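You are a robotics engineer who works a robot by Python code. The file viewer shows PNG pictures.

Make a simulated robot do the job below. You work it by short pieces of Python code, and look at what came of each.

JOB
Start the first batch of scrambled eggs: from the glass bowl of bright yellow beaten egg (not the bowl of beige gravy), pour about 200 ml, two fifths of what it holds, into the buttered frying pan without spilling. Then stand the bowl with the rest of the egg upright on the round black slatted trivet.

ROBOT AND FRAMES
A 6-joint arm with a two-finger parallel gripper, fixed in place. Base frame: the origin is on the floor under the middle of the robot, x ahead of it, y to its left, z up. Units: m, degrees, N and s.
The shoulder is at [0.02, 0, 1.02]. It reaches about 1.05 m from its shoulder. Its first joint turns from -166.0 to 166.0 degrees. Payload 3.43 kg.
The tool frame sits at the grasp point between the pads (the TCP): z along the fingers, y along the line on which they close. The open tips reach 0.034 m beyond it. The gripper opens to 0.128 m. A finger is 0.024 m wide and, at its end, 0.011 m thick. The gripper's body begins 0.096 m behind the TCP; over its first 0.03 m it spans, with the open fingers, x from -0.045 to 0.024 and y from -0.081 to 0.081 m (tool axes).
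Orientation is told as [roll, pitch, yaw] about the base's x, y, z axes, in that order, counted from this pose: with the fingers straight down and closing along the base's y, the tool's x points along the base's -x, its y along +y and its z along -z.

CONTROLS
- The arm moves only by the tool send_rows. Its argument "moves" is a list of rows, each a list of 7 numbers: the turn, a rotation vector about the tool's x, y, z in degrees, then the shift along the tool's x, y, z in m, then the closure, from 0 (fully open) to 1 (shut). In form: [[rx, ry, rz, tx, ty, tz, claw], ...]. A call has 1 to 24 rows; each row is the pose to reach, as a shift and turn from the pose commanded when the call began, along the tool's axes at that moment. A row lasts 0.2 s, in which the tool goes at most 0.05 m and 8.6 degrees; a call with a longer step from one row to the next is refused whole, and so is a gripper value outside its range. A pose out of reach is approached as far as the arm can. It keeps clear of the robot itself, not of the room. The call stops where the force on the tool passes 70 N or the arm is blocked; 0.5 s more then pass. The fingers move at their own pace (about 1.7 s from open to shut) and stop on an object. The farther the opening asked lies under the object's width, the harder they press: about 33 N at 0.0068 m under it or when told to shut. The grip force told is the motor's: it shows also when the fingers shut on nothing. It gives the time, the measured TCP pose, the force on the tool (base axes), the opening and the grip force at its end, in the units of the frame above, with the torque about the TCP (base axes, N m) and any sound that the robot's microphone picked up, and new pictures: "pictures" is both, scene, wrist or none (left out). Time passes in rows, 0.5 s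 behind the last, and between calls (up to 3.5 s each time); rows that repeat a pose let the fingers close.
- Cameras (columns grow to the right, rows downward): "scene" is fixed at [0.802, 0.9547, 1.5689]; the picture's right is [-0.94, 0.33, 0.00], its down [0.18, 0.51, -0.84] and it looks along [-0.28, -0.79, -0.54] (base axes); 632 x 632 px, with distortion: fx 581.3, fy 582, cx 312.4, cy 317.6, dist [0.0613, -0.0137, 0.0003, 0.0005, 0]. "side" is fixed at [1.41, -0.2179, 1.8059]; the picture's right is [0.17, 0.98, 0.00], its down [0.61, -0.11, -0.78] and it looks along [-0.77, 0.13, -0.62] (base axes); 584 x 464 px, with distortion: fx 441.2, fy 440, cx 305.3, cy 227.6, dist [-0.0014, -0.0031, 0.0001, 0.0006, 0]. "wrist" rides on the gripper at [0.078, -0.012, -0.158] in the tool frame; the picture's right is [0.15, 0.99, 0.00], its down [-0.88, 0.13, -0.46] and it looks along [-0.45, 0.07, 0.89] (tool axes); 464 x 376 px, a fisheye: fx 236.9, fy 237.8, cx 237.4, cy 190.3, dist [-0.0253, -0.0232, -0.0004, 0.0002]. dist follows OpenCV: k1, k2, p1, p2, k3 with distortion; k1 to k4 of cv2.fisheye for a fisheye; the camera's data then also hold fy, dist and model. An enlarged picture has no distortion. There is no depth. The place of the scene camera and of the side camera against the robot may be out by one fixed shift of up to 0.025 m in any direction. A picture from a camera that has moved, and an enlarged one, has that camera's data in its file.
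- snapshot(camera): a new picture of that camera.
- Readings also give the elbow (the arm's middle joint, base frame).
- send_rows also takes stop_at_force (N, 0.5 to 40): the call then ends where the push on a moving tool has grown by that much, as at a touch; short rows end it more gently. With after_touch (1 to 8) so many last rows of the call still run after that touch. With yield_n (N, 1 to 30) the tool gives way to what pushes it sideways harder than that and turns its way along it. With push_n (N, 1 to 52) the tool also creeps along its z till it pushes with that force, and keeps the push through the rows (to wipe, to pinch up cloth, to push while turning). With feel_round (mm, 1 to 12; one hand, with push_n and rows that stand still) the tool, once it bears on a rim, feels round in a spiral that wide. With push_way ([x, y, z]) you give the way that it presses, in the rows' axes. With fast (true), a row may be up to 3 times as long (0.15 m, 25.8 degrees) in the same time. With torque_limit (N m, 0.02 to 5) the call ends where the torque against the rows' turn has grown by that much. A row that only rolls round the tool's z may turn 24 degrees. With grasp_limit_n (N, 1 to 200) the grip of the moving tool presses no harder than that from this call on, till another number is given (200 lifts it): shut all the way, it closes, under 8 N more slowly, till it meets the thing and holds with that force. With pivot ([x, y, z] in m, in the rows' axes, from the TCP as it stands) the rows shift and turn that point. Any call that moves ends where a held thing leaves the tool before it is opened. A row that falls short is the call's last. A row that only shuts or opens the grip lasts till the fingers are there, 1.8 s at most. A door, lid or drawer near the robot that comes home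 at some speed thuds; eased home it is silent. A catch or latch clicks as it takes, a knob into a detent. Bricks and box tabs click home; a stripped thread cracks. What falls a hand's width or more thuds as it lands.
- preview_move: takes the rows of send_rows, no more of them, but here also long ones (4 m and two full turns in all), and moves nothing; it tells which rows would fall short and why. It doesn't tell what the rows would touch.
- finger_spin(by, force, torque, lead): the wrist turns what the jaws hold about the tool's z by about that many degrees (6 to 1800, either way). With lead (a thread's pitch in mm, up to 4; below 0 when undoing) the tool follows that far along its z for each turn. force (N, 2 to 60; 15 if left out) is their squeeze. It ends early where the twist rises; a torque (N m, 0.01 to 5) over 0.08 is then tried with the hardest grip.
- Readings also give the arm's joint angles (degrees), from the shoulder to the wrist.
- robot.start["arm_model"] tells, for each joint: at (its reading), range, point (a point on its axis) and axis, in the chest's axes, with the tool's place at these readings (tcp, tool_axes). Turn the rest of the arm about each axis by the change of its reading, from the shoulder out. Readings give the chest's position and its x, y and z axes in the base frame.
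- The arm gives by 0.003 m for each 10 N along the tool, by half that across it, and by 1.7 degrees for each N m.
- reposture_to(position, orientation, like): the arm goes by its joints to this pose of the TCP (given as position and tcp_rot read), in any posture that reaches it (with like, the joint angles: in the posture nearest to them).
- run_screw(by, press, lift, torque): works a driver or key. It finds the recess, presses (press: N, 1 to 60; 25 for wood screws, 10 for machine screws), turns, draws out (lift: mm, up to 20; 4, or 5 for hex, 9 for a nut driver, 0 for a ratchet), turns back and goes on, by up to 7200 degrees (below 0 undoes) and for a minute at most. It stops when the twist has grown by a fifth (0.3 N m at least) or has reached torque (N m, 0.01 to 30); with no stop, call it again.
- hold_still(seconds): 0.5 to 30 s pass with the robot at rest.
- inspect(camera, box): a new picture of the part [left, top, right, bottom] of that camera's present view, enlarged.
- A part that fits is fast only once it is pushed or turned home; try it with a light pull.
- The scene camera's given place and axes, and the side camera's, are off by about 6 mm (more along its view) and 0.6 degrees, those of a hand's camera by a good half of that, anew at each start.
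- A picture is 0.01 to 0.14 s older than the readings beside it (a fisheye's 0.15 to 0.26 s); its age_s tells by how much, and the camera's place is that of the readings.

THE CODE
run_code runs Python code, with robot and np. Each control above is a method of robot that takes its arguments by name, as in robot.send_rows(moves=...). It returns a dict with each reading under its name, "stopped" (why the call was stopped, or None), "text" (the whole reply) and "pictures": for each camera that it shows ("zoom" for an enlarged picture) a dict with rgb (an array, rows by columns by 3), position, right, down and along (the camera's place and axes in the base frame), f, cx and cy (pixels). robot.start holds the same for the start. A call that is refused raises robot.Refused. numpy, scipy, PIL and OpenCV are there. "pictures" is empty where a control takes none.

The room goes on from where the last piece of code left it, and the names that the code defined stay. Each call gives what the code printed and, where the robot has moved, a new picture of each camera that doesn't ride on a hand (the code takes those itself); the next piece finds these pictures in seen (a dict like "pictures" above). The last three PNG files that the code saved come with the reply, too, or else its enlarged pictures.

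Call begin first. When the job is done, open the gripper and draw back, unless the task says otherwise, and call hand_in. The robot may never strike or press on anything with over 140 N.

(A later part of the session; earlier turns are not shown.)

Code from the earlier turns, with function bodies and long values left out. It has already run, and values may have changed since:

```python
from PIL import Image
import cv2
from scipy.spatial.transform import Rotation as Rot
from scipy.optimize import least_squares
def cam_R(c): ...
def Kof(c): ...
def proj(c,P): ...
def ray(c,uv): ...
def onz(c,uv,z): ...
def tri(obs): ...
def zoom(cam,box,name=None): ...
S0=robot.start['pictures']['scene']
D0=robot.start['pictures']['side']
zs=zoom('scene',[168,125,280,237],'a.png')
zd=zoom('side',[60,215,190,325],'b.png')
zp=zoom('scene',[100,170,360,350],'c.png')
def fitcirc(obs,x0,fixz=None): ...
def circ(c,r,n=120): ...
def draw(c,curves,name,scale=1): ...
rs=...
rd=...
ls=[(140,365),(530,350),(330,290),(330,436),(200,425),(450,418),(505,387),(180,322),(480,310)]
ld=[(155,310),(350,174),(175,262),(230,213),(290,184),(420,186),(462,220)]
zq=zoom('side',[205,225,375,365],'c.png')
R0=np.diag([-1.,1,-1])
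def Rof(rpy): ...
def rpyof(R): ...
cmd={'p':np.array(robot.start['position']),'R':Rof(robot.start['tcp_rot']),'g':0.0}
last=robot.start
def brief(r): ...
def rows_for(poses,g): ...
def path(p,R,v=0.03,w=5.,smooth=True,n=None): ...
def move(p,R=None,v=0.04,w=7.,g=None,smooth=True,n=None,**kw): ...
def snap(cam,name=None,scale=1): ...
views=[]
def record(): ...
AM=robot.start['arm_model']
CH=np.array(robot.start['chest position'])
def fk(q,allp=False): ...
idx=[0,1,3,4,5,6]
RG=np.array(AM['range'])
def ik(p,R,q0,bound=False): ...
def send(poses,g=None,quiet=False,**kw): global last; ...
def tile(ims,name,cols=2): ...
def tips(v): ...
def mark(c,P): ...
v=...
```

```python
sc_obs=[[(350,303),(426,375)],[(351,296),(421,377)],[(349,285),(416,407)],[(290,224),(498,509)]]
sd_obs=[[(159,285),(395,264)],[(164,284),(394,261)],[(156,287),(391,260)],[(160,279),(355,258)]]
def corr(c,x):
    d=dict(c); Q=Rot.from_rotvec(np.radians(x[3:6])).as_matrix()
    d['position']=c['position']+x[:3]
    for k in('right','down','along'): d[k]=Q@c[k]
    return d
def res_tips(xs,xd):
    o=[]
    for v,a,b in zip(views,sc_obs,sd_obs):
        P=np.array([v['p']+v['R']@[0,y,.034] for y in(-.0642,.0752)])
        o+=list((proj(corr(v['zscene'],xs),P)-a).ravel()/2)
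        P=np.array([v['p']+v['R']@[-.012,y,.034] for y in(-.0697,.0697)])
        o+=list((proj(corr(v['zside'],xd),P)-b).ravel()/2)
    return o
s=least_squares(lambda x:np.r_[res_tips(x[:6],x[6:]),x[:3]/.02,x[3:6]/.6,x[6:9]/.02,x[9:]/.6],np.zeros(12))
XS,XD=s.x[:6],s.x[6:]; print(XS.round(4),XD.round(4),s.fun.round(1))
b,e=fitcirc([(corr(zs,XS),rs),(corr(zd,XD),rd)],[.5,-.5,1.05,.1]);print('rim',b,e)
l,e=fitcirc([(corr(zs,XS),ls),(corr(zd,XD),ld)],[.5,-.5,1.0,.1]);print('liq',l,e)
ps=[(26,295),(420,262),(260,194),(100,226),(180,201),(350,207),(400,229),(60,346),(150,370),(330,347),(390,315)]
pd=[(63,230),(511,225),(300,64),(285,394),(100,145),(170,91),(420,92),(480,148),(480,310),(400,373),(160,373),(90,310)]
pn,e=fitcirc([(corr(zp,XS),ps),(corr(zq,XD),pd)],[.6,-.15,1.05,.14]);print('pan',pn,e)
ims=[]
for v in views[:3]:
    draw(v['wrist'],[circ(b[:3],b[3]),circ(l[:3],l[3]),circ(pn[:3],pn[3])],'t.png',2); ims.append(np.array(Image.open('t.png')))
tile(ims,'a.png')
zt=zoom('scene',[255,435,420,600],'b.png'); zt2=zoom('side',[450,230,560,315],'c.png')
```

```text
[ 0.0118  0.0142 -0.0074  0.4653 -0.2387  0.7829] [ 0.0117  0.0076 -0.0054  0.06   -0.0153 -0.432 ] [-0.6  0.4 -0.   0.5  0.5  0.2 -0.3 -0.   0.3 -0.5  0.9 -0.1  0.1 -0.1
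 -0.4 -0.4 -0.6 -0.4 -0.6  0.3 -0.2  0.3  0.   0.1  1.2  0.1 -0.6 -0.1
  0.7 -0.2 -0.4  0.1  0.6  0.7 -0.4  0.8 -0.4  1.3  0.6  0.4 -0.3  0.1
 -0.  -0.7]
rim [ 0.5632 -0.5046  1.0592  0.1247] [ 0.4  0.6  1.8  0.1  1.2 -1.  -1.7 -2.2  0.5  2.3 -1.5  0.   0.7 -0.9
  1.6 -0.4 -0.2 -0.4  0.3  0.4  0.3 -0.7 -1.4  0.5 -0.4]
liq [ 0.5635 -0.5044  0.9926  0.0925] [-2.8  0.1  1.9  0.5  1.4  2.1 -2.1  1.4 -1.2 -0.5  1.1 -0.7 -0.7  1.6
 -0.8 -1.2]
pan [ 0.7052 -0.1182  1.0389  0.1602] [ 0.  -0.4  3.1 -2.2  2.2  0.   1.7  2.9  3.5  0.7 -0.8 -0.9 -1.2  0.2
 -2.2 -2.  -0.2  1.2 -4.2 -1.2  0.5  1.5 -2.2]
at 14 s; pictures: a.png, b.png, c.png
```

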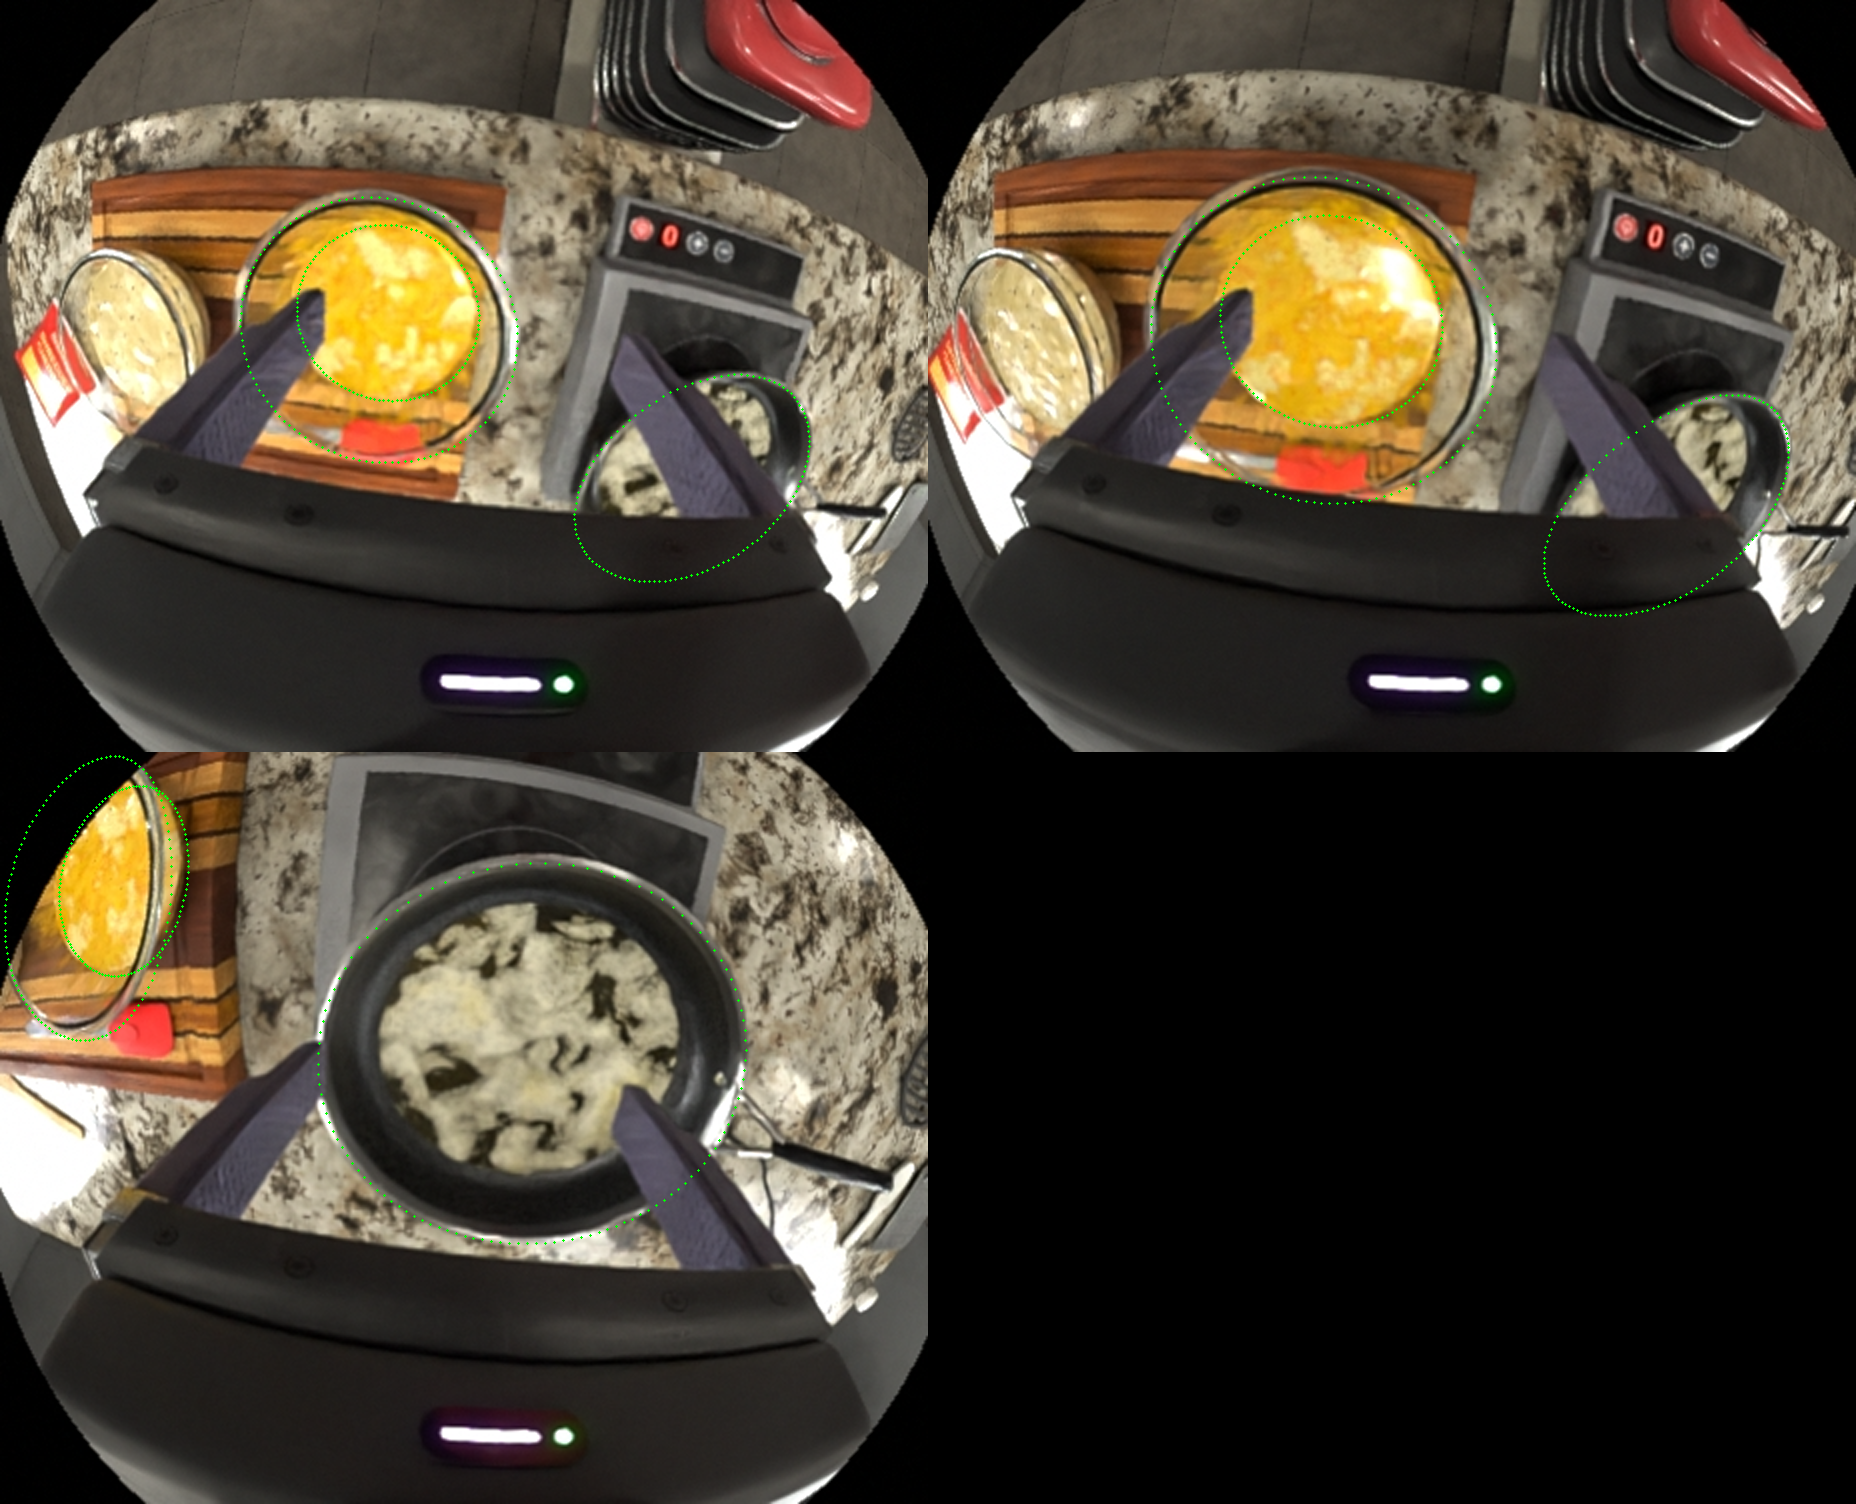

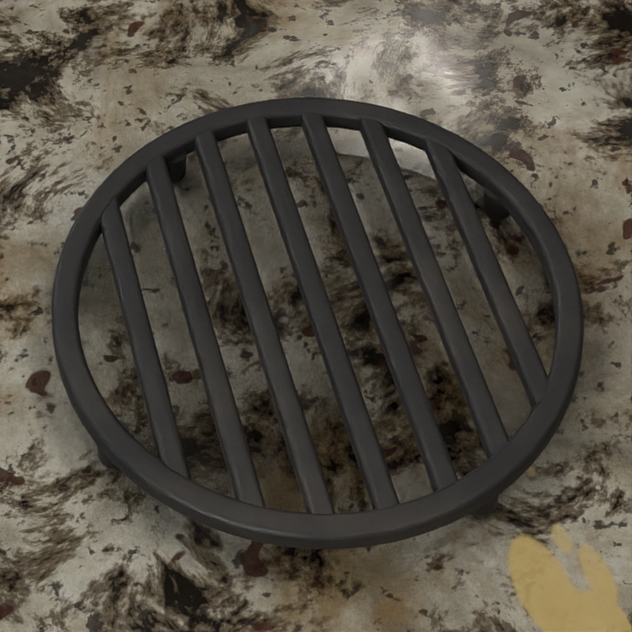

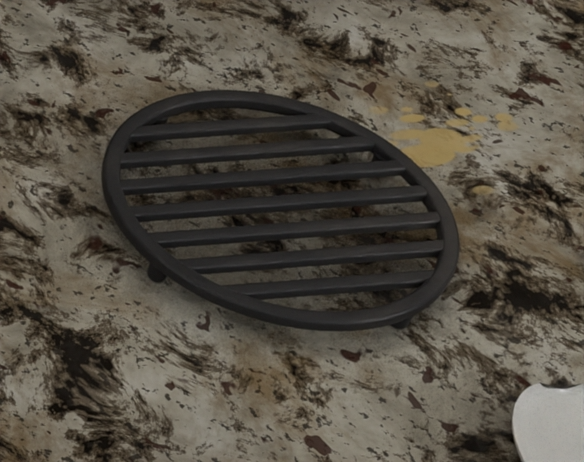

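```python
ts=[(52,320),(584,320),(315,97),(320,538),(130,157),(220,111),(420,116),(520,181),(565,250),(555,420),(470,500),(180,503),(90,430),(75,225)]
td=[(102,175),(459,245),(220,90),(345,324),(140,112),(300,104),(380,137),(435,190),(430,300),(240,304),(160,259),(118,215)]
tv,e=fitcirc([(corr(zt,XS),ts),(corr(zt2,XD),td)],[.6,.5,.94,.09]);print('trivet',tv,e)
CS,CD=corr(S0,XS),corr(D0,XD)
print('handle end',tri([(corr(zp,XS),(298,477)),(CD,(443,260))]))
print('handle start',tri([(corr(zp,XS),(260,372)),(CD,(375,273))]))
print('board corner',tri([(corr(zp,XS),(454,190)),(corr(zd,XD),(513,152))]))
print('pepper top',tri([(CS,(-12,160)),(CD,(147,430))]))
sil=[(77,290),(85,318),(100,347),(125,382),(160,415),(200,441),(260,461),(330,468),(400,460),(450,441),(500,408),(535,365),(558,320),(570,275)]
c=corr(zs,XS)
for z in np.arange(1.055,.945,-.005):
    P=onz(c,sil,z); d=np.hypot(P[:,0]-b[0],P[:,1]-b[1]); print(round(z,3),(d[:7].min()*1000).round(1),(d[7:].min()*1000).round(1))
pf,e=fitcirc([(corr(zq,XD),[(124,270),(453,255),(290,143),(280,386),(170,187),(400,175),(420,345),(160,350)]),(corr(zp,XS),[(86,340),(377,312),(250,264),(150,282),(330,278)])],[.7,-.12,1,.1]);print('butter',pf,e)
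zb=zoom('scene',[245,145,285,185],'a.png'); zb2=zoom('scene',[168,150,208,190],'b.png')
```

```text
trivet [0.6263 0.5064 0.9292 0.0898] [ 0.6  0.7  0.3  0.5  0.1 -0.3  0.8  0.3 -0.4 -0.1 -0.2  0.8  1.6 -0.3
  1.2 -0.   1.  -0.2 -0.8 -1.5  0.4 -1.7 -0.1 -1.2 -1.4 -0. ]
handle end (array([0.71550815, 0.25559285, 1.07850788]), [array([ 0.3, -0.5]), array([0.1, 0.1])])
handle start (array([0.71134093, 0.08927042, 1.05960873]), [array([ 0.6, -0.8]), array([0.1, 0.3])])
board corner (array([ 0.42987382, -0.39887884,  0.96177738]), [array([-0.4,  0.5]), array([-0.3, -1. ])])
pepper top (array([ 1.06832844, -0.38009317,  1.16091391]), [array([ 1.3, -1.2]), array([0.9, 2.4])])
1.055 125.5 132.1
1.05 120.0 125.4
1.045 116.0 119.9
1.04 113.7 115.8
1.035 113.1 113.3
1.03 113.1 112.6
1.025 111.4 113.6
1.02 111.0 110.4
1.015 107.8 107.4
1.01 106.2 106.1
1.005 104.5 105.7
1.0 100.3 100.5
0.995 97.7 96.7
0.99 94.2 94.6
0.985 88.8 91.0
0.98 85.0 84.9
0.975 78.7 80.3
0.97 72.2 72.2
0.965 62.3 63.4
0.96 53.3 51.5
0.955 45.8 39.6
0.95 40.6 27.7
butter [ 0.7055 -0.1174  0.9891  0.1201] [ 1.8 -0.1  1.2 -5.6 -0.4 -0.8  1.9  1.8  1.3  2.  -0.2  1.5 -4.3]
at 14 s; pictures: a.png, b.png
```

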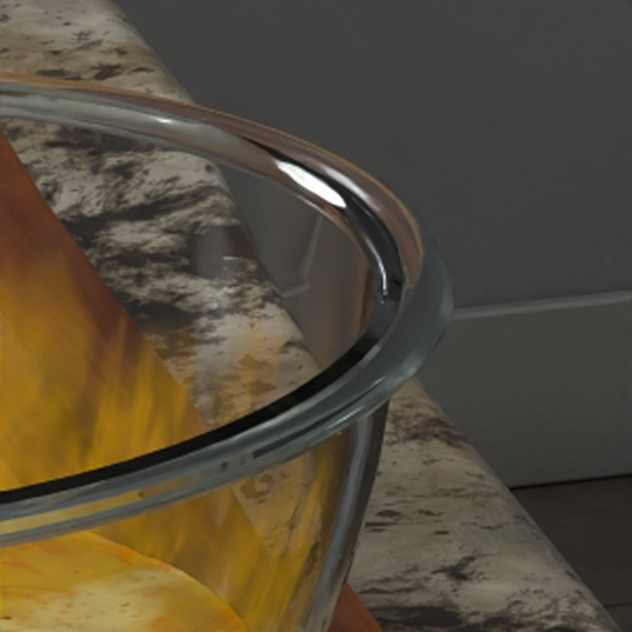

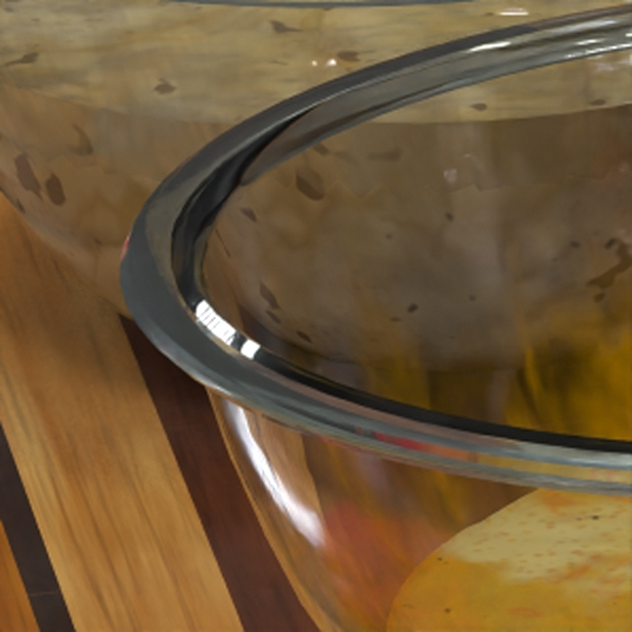

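```python
Z=np.array([0,0,1.])
G={'a':22.,'r':0.1183-0.02*np.sin(np.radians(22)),'h':-0.001-0.02*np.cos(np.radians(22))}
def axes(phi,th):
    u=np.array([np.cos(np.radians(phi)),np.sin(np.radians(phi)),0]); t=np.radians(th)
    return np.cos(t)*u+np.sin(t)*Z, np.cos(t)*Z-np.sin(t)*u
def tool_for(C,phi,th):
    u,n=axes(phi,th); a=np.radians(G['a'])
    y=-(np.cos(a)*u-np.sin(a)*n); z=-np.sin(a)*u-np.cos(a)*n
    return np.array(C)+G['r']*u+G['h']*n, np.c_[np.cross(y,z),y,z]
RL=0.1235
def tool_lip(L,phi,th):
    u,n=axes(phi,th); return tool_for(np.array(L)+RL*u,phi,th)
B0=b[:3].copy()
p,R=tool_for(B0,137,0); print('grasp',p,rpyof(R),ik(p,R,[43,20,0,60,0,70,90]))
for phi in(-100,-90,-75,-60):
  for L in([.66,-.12,1.075],[.64,-.12,1.075]):
    print(phi,L)
    q=[10,30,0,40,0,100,0]
    for th in(30,45,55,65,72):
        p,R=tool_lip(L,phi,th); q,e=ik(p,R,q); w=p-.251*R[:,2]; print('  ',th,q.tolist(),e,round(np.linalg.norm(w-[.021,0,1.02]),3))
for phi in(-140,-110):
    p,R=tool_for([tv[0],tv[1],tv[2]+.1],phi,0); print('trivet',ik(p,R,[-40,20,0,60,0,70,90]))
for i in range(4):
    r=robot.hold_still(seconds=3); print(r['text'].replace('\n',' | ')[:400])
```

```text
grasp [ 0.48216026 -0.42902922  1.03965632] [ 2.20000000e+01  1.27222187e-14 -1.33000000e+02] (array([42.9, 16.3,  0. , 96.6, -0. , 45.1, 90.1]), 0.0)
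-100 [0.66, -0.12, 1.075]
   30 [25.9, 41.7, 0.0, 34.9, -7.8, 101.1, -17.6] 0.0 0.787
   45 [17.8, 39.3, 0.0, 33.9, -23.4, 102.4, -13.8] 0.0 0.789
   55 [11.9, 38.6, 0.0, 34.0, -34.1, 103.6, -11.3] 0.0 0.789
   65 [5.9, 38.5, 0.0, 34.6, -44.8, 105.1, -8.8] 0.0 0.788
   72 [1.8, 38.9, 0.0, 35.4, -52.2, 106.3, -7.2] 0.0 0.787
-100 [0.64, -0.12, 1.075]
   30 [26.7, 36.4, 0.0, 44.0, -7.7, 97.2, -17.8] 0.0 0.772
   45 [18.3, 33.7, 0.0, 43.4, -23.0, 98.6, -12.7] 0.0 0.773
   55 [12.2, 32.9, 0.0, 43.6, -33.6, 100.1, -9.3] 0.0 0.773
   65 [6.0, 32.8, 0.0, 44.3, -44.1, 102.1, -6.1] 0.0 0.772
   72 [1.8, 33.3, 0.0, 44.9, -51.3, 103.8, -4.0] 0.0 0.77
-90 [0.66, -0.12, 1.075]
   30 [25.0, 54.3, 0.0, 11.4, -7.8, 109.5, -27.9] 0.545 0.812
   45 [17.5, 45.5, 0.0, 22.6, -22.5, 103.5, -24.5] 0.0 0.8
   55 [11.8, 39.4, 0.0, 32.5, -32.7, 98.9, -19.7] 0.0 0.791
   65 [5.9, 35.6, 0.0, 39.6, -43.1, 96.9, -14.4] 0.0 0.78
   72 [1.7, 33.9, 0.0, 43.9, -50.4, 96.5, -10.5] 0.0 0.772
-90 [0.64, -0.12, 1.075]
   30 [25.7, 46.0, 0.0, 27.0, -7.4, 103.4, -27.6] 0.0 0.797
   45 [18.0, 37.6, 0.0, 36.9, -22.0, 97.5, -22.5] 0.0 0.785
   55 [12.2, 33.5, 0.0, 42.6, -32.3, 95.2, -17.7] 0.0 0.775
   65 [6.1, 30.5, 0.0, 48.0, -42.9, 94.3, -12.3] 0.0 0.764
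   72 [1.7, 29.2, 0.0, 51.5, -50.2, 94.6, -8.3] 0.0 0.756
-75 [0.66, -0.12, 1.075]
   30 [23.0, 55.2, 0.0, 11.4, -6.7, 102.2, -40.4] 2.775 0.847
   45 [16.7, 51.7, 0.0, 11.4, -20.1, 101.7, -38.7] 0.797 0.817
   55 [11.8, 54.9, 0.0, 2.0, -30.2, 105.7, -39.4] 0.509 0.794
   65 [6.5, 54.2, 0.0, 2.0, -40.3, 106.1, -37.9] 2.085 0.769
   72 [2.6, 54.2, 0.0, 2.0, -47.7, 106.6, -36.6] 3.227 0.751
-75 [0.64, -0.12, 1.075]
   30 [23.6, 54.8, 0.0, 11.4, -6.6, 104.8, -41.0] 1.742 0.831
   45 [17.3, 45.6, 0.0, 22.4, -19.5, 98.7, -37.5] 0.0 0.801
   55 [12.1, 34.4, 0.0, 41.1, -29.0, 88.3, -30.4] 0.0 0.777
   65 [6.4, 27.5, 0.0, 52.8, -39.8, 83.0, -22.4] 0.0 0.753
   72 [2.2, 24.0, 0.0, 59.6, -47.8, 81.2, -16.1] 0.0 0.735
-60 [0.66, -0.12, 1.075]
   30 [20.5, 56.0, 0.0, 11.4, -5.4, 96.0, -52.3] 4.612 0.876
   45 [15.6, 52.3, 0.0, 11.4, -16.2, 95.4, -50.6] 1.674 0.831
   55 [11.6, 55.0, 0.0, 2.0, -24.3, 99.6, -50.6] 0.347 0.796
   65 [7.0, 53.6, 0.0, 2.0, -33.1, 100.3, -48.6] 2.692 0.759
   72 [3.5, 53.0, 0.0, 2.0, -39.6, 101.1, -46.9] 4.402 0.731
-60 [0.64, -0.12, 1.075]
   30 [21.1, 55.6, 0.0, 11.4, -5.3, 98.8, -52.9] 3.571 0.86
   45 [16.1, 51.7, 0.0, 11.4, -16.0, 98.1, -51.2] 0.647 0.814
   55 [12.0, 54.3, 0.0, 2.0, -24.2, 102.3, -51.2] 1.368 0.78
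   65 [7.3, 52.8, 0.0, 2.0, -32.9, 103.0, -49.3] 3.71 0.743
   72 [3.8, 52.3, 0.0, 2.0, -39.4, 103.7, -47.5] 5.42 0.715
trivet (array([-39.9,  24.3,   0. ,  89.4,   0.1,  44.3,  89.8]), 0.0)
trivet (array([-30.4,  29.5,   0. ,  81.4,  17.4,  53.2,  41.9]), 0.0)
time: 17.3 | position: [0.559, 0.3592, 1.18] | tcp_rot: [-0.3, 0.3, 0.0] | contact_force: [-0.6, 0.5, -0.2] | mean force: [0.01, -0.09, -0.03] | moment: [0.02, 0.0, 0.01] | finger_gap: 0.1284 | grasp_force: 0.0 | joint angles: [-33.6, 34.6, 0.0, 45.5, 0.1, 100.2, 33.7] | elbow: [0.2363, 0.1424, 1.3262] | chest position: [0.0015, 0.0002, 1.019] | chest axes: [[1.0, 0.0, -0.0004], [0.0, 1.0, -0.0001
time: 20.3 | position: [0.559, 0.3592, 1.18] | tcp_rot: [-0.3, 0.3, 0.0] | contact_force: [0.8, -0.8, 0.6] | mean force: [0.12, 0.08, 0.02] | moment: [0.02, 0.02, -0.02] | finger_gap: 0.1284 | grasp_force: 0.0 | joint angles: [-33.6, 34.6, 0.0, 45.5, 0.1, 100.2, 33.7] | elbow: [0.2363, 0.1424, 1.3262] | chest position: [0.0015, 0.0002, 1.019] | chest axes: [[1.0, 0.0, -0.0004], [0.0, 1.0, -0.0001]
time: 23.3 | position: [0.559, 0.3592, 1.1799] | tcp_rot: [-0.3, 0.3, 0.0] | contact_force: [-0.6, -0.1, -0.4] | mean force: [-0.14, 0.1, 0.03] | moment: [0.0, 0.0, 0.0] | finger_gap: 0.1284 | grasp_force: 0.0 | joint angles: [-33.6, 34.6, 0.0, 45.5, 0.1, 100.2, 33.7] | elbow: [0.2363, 0.1424, 1.3262] | chest position: [0.0015, 0.0002, 1.019] | chest axes: [[1.0, 0.0, -0.0004], [0.0, 1.0, -0.0001]
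time: 26.3 | position: [0.559, 0.3592, 1.18] | tcp_rot: [-0.3, 0.3, 0.0] | contact_force: [-0.2, 0.5, -0.3] | mean force: [-0.11, -0.02, 0.19] | moment: [0.0, -0.01, -0.02] | finger_gap: 0.1284 | grasp_force: 0.0 | joint angles: [-33.6, 34.6, 0.0, 45.5, 0.1, 100.2, 33.7] | elbow: [0.2363, 0.1424, 1.3262] | chest position: [0.0015, 0.0002, 1.019] | chest axes: [[1.0, 0.0, -0.0004], [0.0, 1.0, -0.00
at 26 s; pictures: scene, side
```

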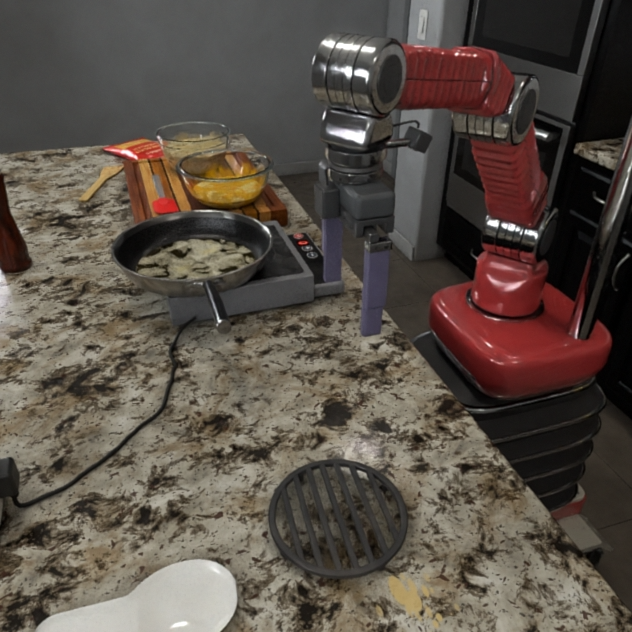

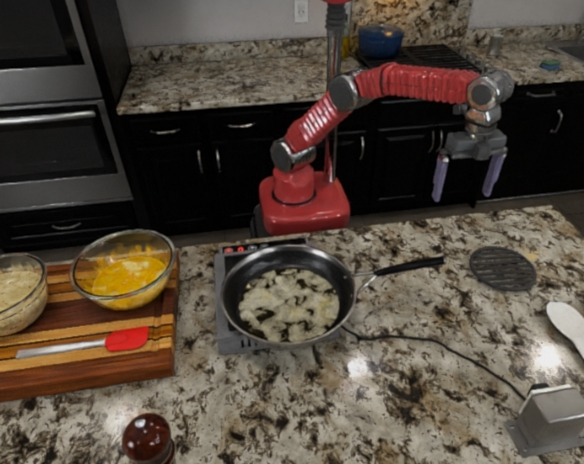

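```python
PG,RGr=tool_for(B0,137,0)
move([0.52,-0.10,1.22],Rof([10,0,-60]),g=0.55)
move(PG-0.13*RGr[:,2],RGr,g=0.55)
r=robot.hold_still(seconds=10); print(r['mean force'],r['moment'])
move(PG-0.07*RGr[:,2],RGr,v=0.015)
w=snap('wrist'); draw(w,[circ(B0,b[3])],'a.png',2)
z1=zoom('scene',[190,70,330,210],'b.png'); z2=zoom('side',[60,160,240,320],'c.png')
```

```text
t 30.5 p [0.5177, -0.1019, 1.219] rot [9.8, 0.2, -60.0] F [-0.2, -0.1, 0.2] M [0.01, 0.04, 0.01] gap 0.0575 gf 0.1 q [15.0, 5.5, 0.0, 82.3, 7.0, 85.4, 44.9] stop None 
t 34.3 p [0.4461, -0.3979, 1.1615] rot [21.8, -0.1, -132.9] F [-0.6, 0.5, 0.5] M [0.02, 0.02, -0.01] gap 0.0575 gf 0.1 q [43.1, 6.6, 0.0, 91.2, 0.1, 60.5, 89.8] stop None 
[0.02, 0.04, 0.07] [-0.03, -0.03, 0.04]
t 45.9 p [0.4628, -0.4113, 1.104] rot [21.8, -0.1, -132.9] F [-0.5, 0.4, -0.5] M [-0.03, -0.03, 0.01] gap 0.0575 gf 0.0 q [42.9, 10.7, 0.0, 94.1, 0.0, 53.5, 89.9] stop None
at 48 s; pictures: scene, side, a.png, b.png, c.png
```

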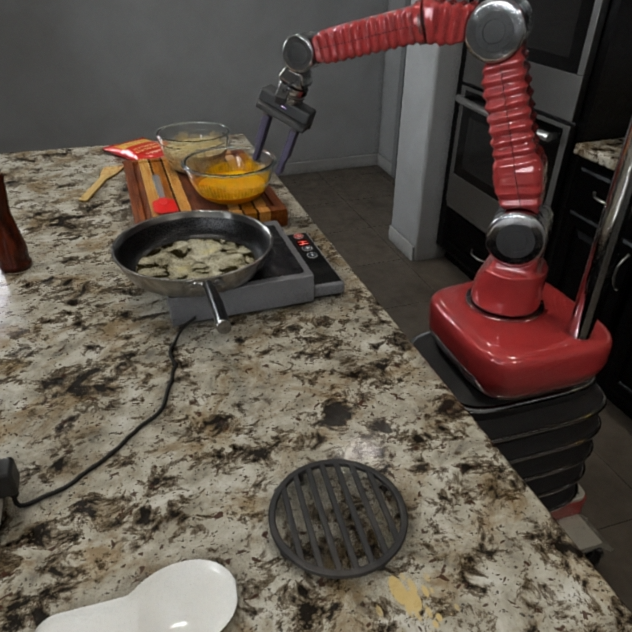

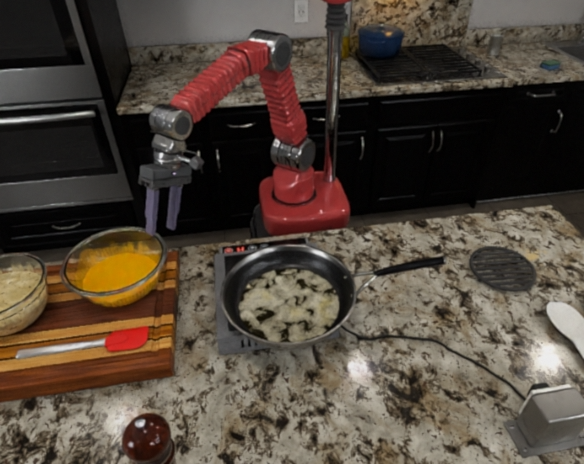

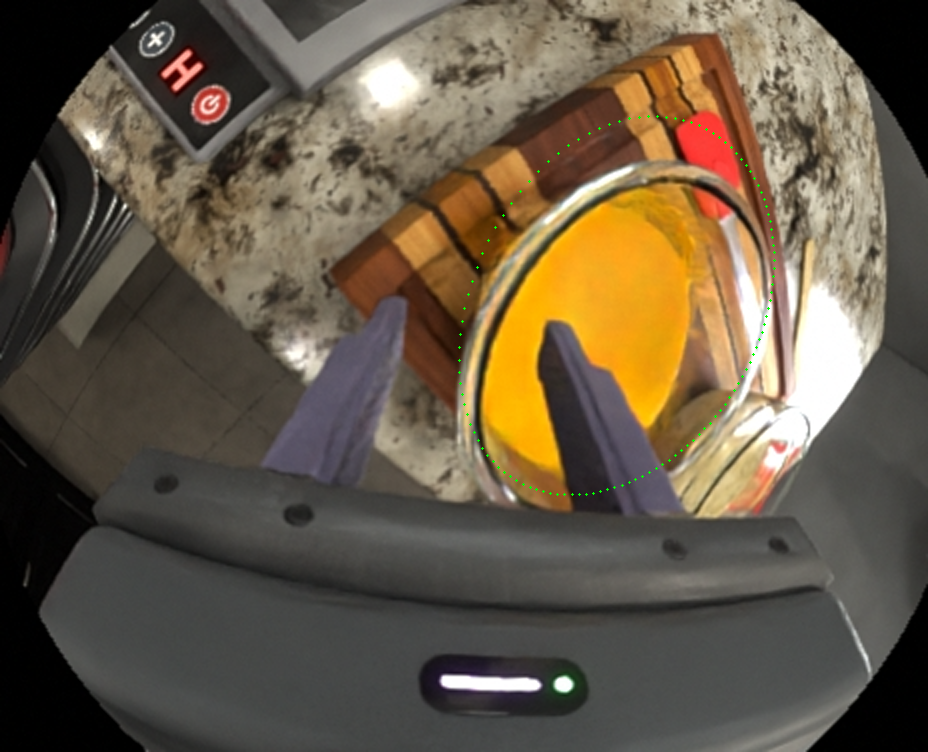

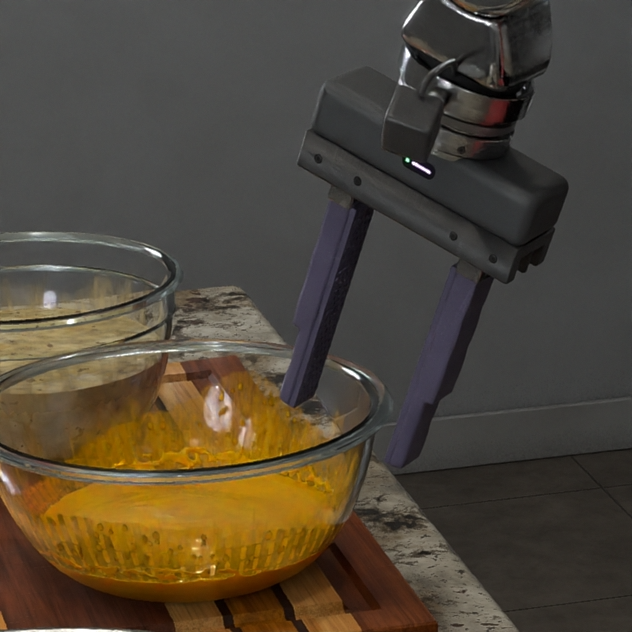

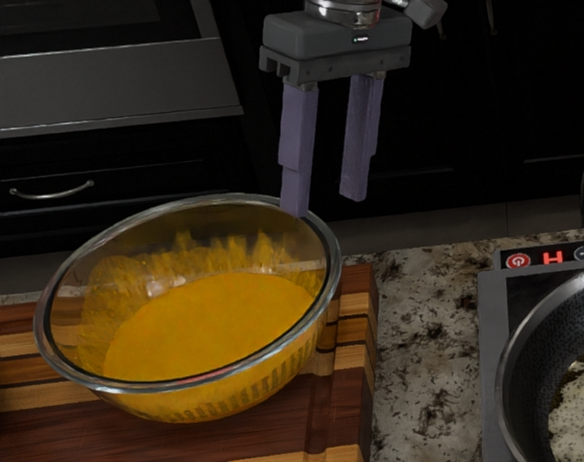

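```python
print(last['text'])
ims=[]
for i in range(4):
    r=robot.hold_still(seconds=0.7); ims.append(zoom('side',[205,225,285,285])['rgb'][::2,::2]); print(r['time'],r['mean force'],r['stopped'],[k for k in r if 'sound' in k])
tile(ims,'c.png')
zs2=zoom('scene',[168,125,290,237],'a.png'); zd2=zoom('side',[45,210,190,325],'b.png')
```

```text
time: 45.9
position: [0.4628, -0.4113, 1.104]
tcp_rot: [21.8, -0.1, -132.9]
contact_force: [-0.5, 0.4, -0.5]
moment: [-0.03, -0.03, 0.01]
finger_gap: 0.0575
grasp_force: 0.0
joint angles: [42.9, 10.7, 0.0, 94.1, 0.0, 53.5, 89.9]
elbow: [0.1043, -0.0766, 1.4058]
joints allow a turn about the tool's z of: [80.0, -260.0]
chest position: [0.0014, 0.0002, 1.019]
chest axes: [[1.0, 0.0, -0.0003], [0.0, 1.0, 0.0], [0.0003, 0.0, 1.0]]
49.8 [-0.06, 0.06, -0.41] None []
50.5 [-0.09, 0.02, -0.01] None []
51.2 [-0.15, -0.05, -0.55] None []
51.9 [-0.03, 0.01, 0.03] None []
at 52 s; pictures: scene, side, c.png, a.png, b.png
```

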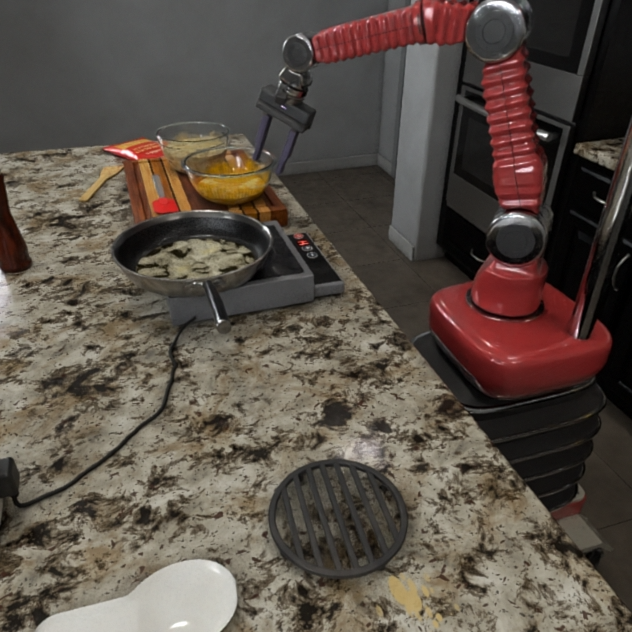

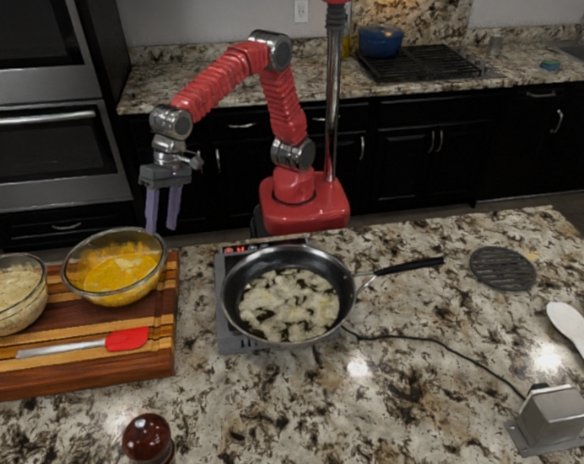

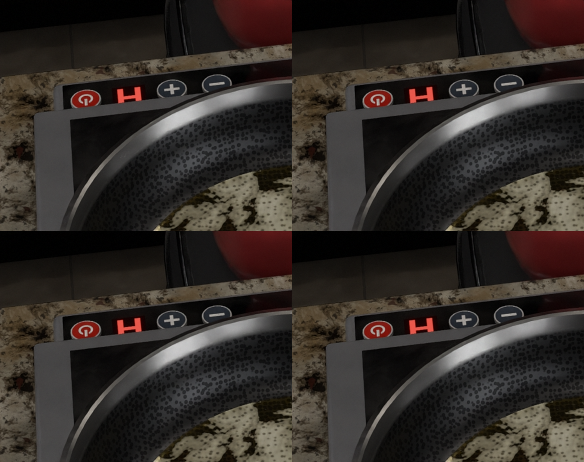

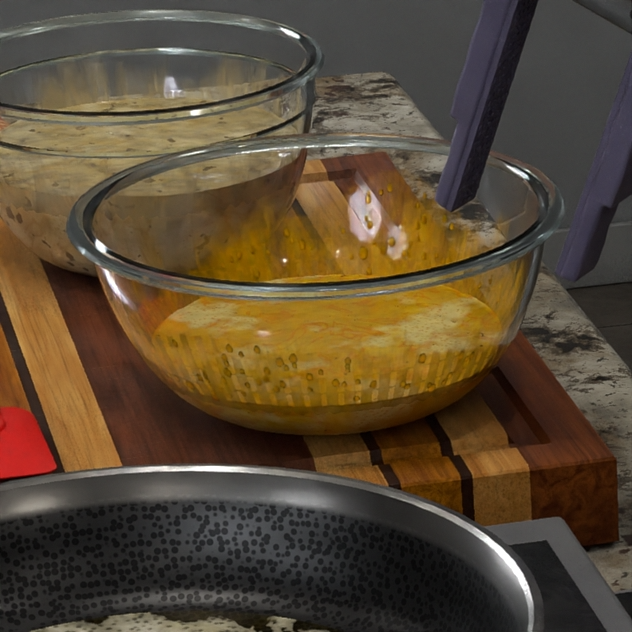

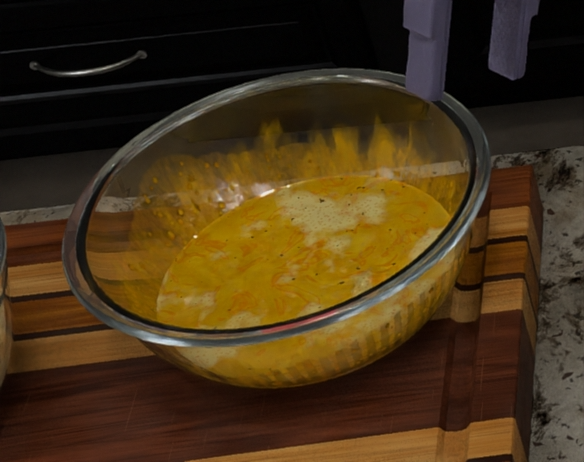

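```python
rs2=[(67,228),(565,205),(330,134),(280,298),(200,147),(110,178),(420,139),(530,169),(150,289),(420,282),(520,250),(90,259)]
rd2=[(62,252),(491,165),(335,68),(215,346),(130,143),(230,92),(400,74),(470,112),(455,248),(390,296),(310,329),(130,336),(80,300)]
b2,e=fitcirc([(corr(zs2,XS),rs2),(corr(zd2,XD),rd2)],[.5,-.5,1.05,.1]);print('rim',b2,e, b2-b)
B0=np.array([b2[0],b2[1],1.059])
PG,RGr=tool_for(B0,137,0)
move(cmd['p']+[0,0,0.02],v=0.01,quiet=True)
move(PG-0.075*RGr[:,2],RGr,v=0.01)
robot.hold_still(seconds=1)
w=snap('wrist'); draw(w,[circ(B0,b[3])],'a.png',2)
z1=zoom('scene',[170,90,310,230]); draw(corr(z1,XS),[circ(B0,b[3])],'b.png'); z2=zoom('side',[45,180,205,320]); draw(corr(z2,XD),[circ(B0,b[3])],'c.png')
```

```text
rim [ 0.5486 -0.5268  1.06    0.1249] [-1.5  1.5  0.7  1.5  1.9 -1.  -0.9 -1.4  6.2 -2.6 -1.7 -0.9  0.6 -0.8
  2.3 -1.   0.5 -1.9  1.3 -0.7  0.9 -1.1 -2.4  0.9 -0.2] [-0.0146 -0.0222  0.0008  0.0002]
t 54.3 p [0.447, -0.4328, 1.1107] rot [21.8, -0.1, -132.8] F [0.3, -0.2, 0.6] M [0.02, 0.01, -0.01] gap 0.0575 gf 0.0 q [45.9, 11.1, 0.0, 92.9, 1.4, 54.4, 86.3] stop None
at 55 s; pictures: scene, side, a.png, b.png, c.png
```

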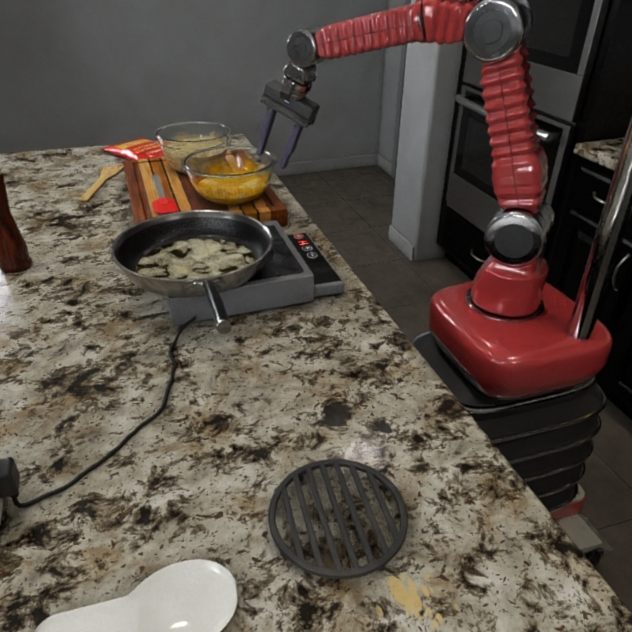

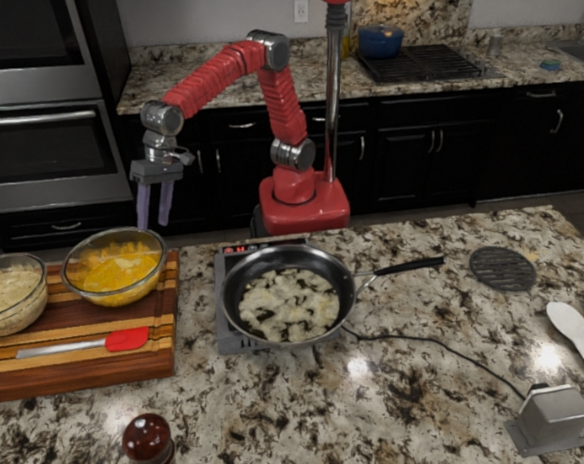

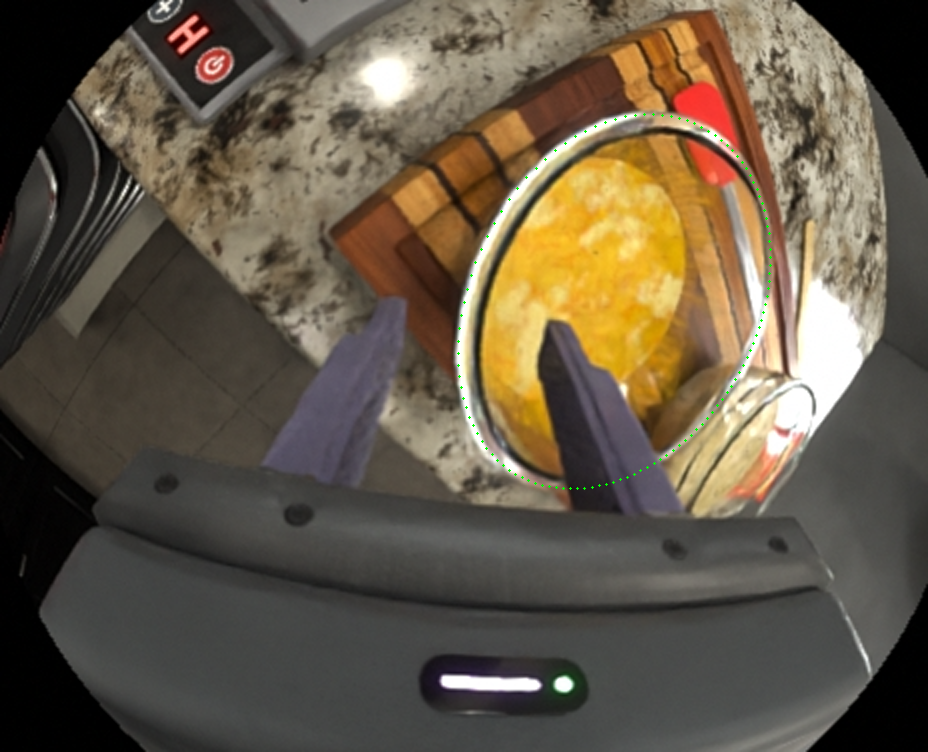

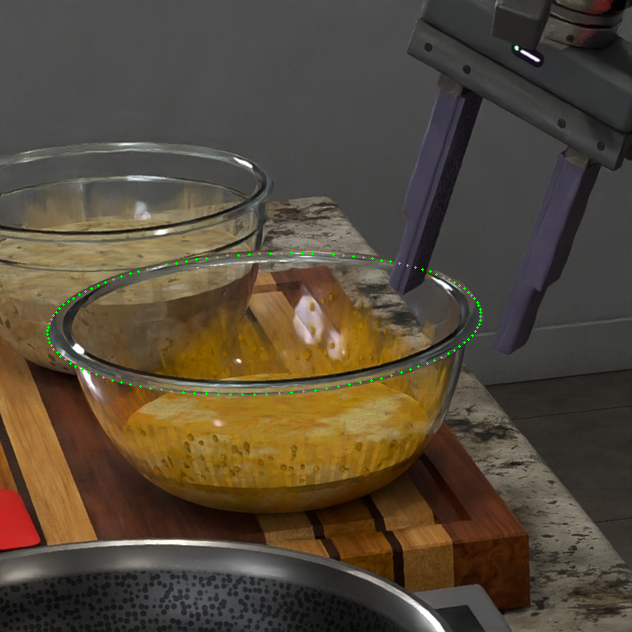

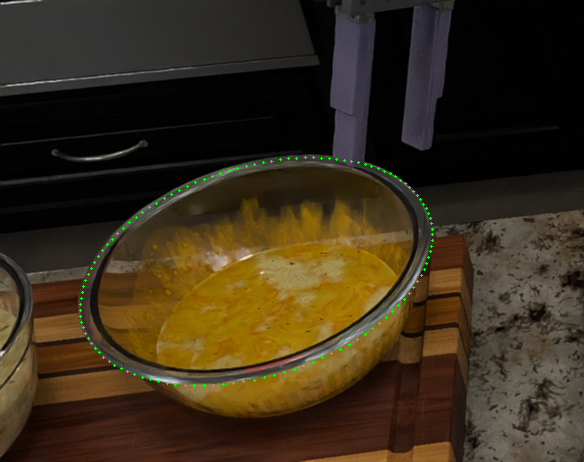

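```python
r=move(PG,RGr,v=0.006,smooth=False,stop_at_force=4)
robot.hold_still(seconds=1)
w=snap('wrist'); draw(w,[circ(B0,b[3])],'a.png',2)
z1=zoom('scene',[170,110,300,240]); draw(corr(z1,XS),[circ(B0,b[3])],'b.png'); z2=zoom('side',[45,190,205,320]); draw(corr(z2,XD),[circ(B0,b[3])],'c.png')
```

```text
t 59.0 p [0.4678, -0.4512, 1.0411] rot [21.8, -0.1, -132.9] F [0.2, 0.2, 0.1] M [-0.03, -0.01, -0.04] gap 0.0575 gf 0.0 q [45.8, 17.2, 0.0, 94.9, 1.5, 46.3, 86.2] stop None
at 60 s; pictures: scene, side, a.png, b.png, c.png
```

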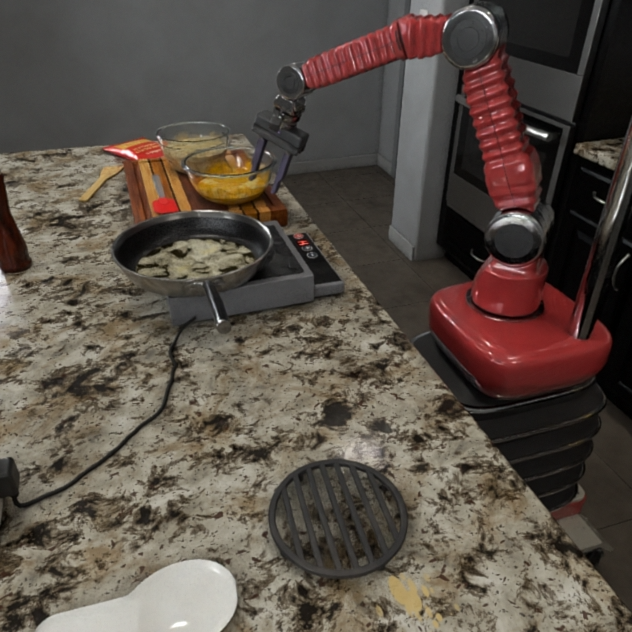

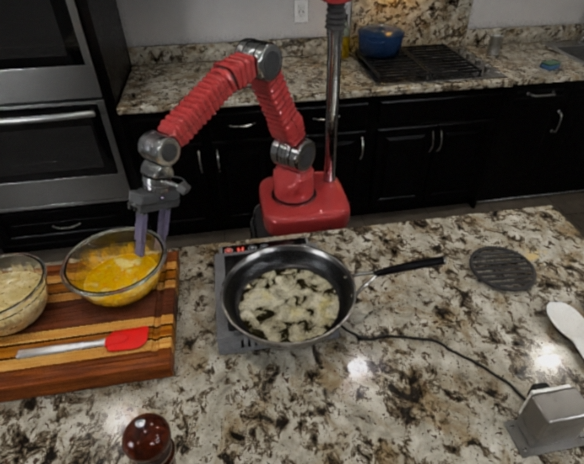

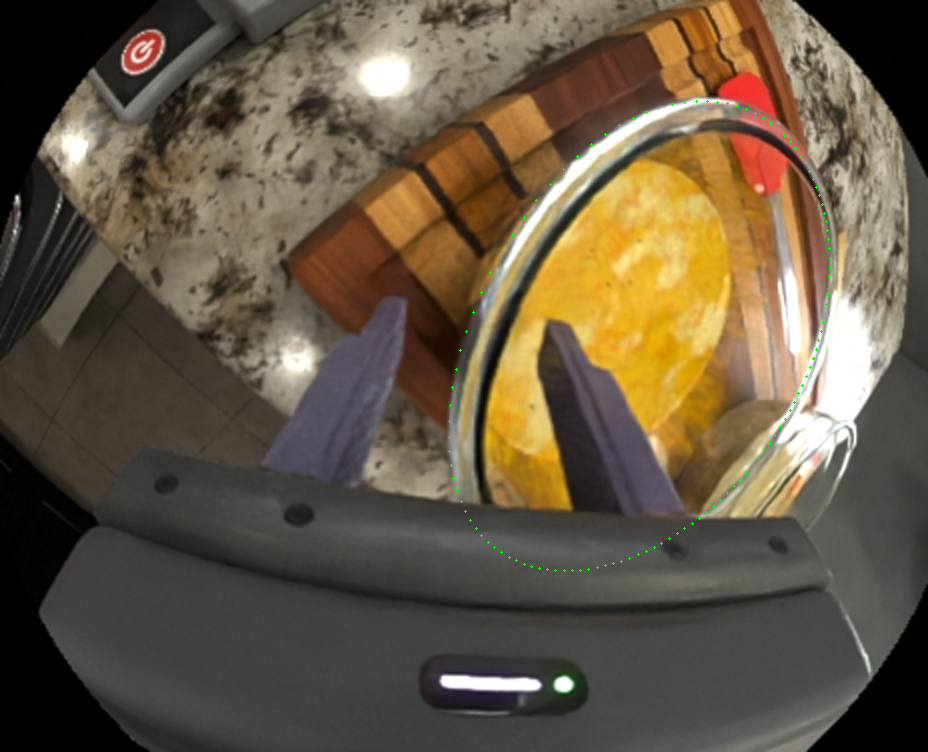

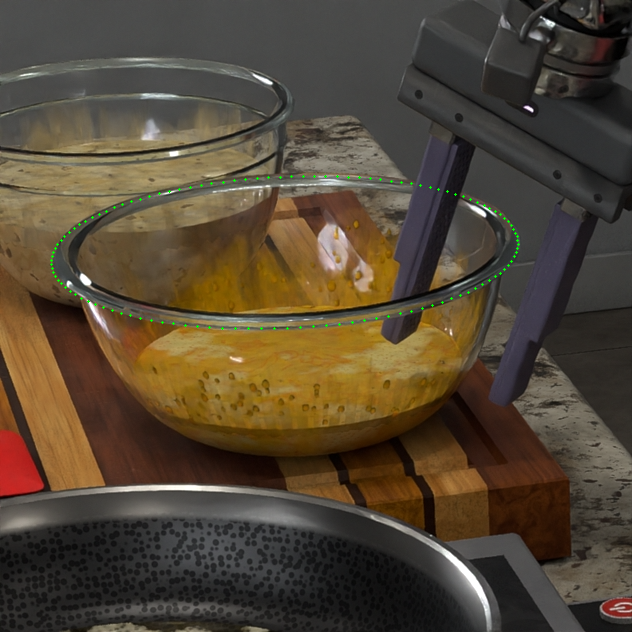

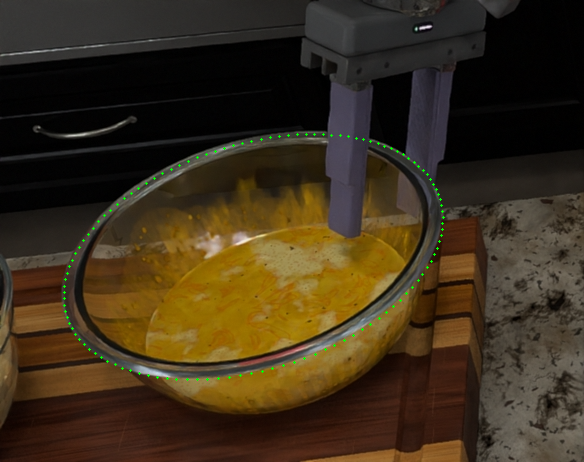

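```python
r=robot.hold_still(seconds=15); F0=np.array(r['mean force']); print(F0)
for g in(0.8,0.86,0.9,0.94,1.0):
    r=send([(cmd['p'],cmd['R'])]*3,g=g)
r=robot.hold_still(seconds=1); print(r['mean force'],r['moment'])
w=snap('wrist'); draw(w,[circ(B0,b[3])],'a.png',2)
z1=zoom('scene',[170,110,300,240]); draw(corr(z1,XS),[circ(B0,b[3])],'b.png'); z2=zoom('side',[45,190,205,320]); draw(corr(z2,XD),[circ(B0,b[3])],'c.png')
```

```text
[-0.03  0.1   0.  ]
t 76.3 p [0.4679, -0.4512, 1.0415] rot [21.8, -0.1, -132.9] F [-0.4, -0.2, -0.5] M [-0.02, -0.03, -0.01] gap 0.0259 gf 0.0 q [45.8, 17.2, 0.0, 94.8, 1.5, 46.4, 86.2] stop None 
t 77.5 p [0.4682, -0.4512, 1.0409] rot [21.8, -0.1, -132.9] F [0.1, -0.3, 0.0] M [0.04, -0.02, -0.01] gap 0.0178 gf 0.1 q [45.8, 17.2, 0.0, 94.8, 1.4, 46.3, 86.3] stop None 
t 78.8 p [0.4677, -0.4512, 1.0416] rot [21.7, -0.2, -132.7] F [0.0, -1.3, 2.4] M [-0.05, 0.05, 0.09] gap 0.0142 gf 5.6 q [45.8, 17.2, 0.0, 94.8, 1.4, 46.4, 86.1] stop None 
t 80.0 p [0.4683, -0.4524, 1.0399] rot [21.7, -0.6, -132.3] F [4.5, 1.7, 1.3] M [-0.18, 0.31, 0.39] gap 0.0133 gf 32.7 q [45.5, 17.2, 0.0, 94.8, 0.9, 46.3, 86.1] stop None 
t 80.8 p [0.4682, -0.4524, 1.0399] rot [21.7, -0.6, -132.3] F [3.4, 1.5, 1.9] M [-0.17, 0.3, 0.37] gap 0.0133 gf 32.9 q [45.5, 17.2, 0.0, 94.8, 0.9, 46.3, 86.1] stop None 
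[4.29, 1.45, 2.27] [-0.16, 0.31, 0.38]
at 82 s; pictures: scene, side, a.png, b.png, c.png
```

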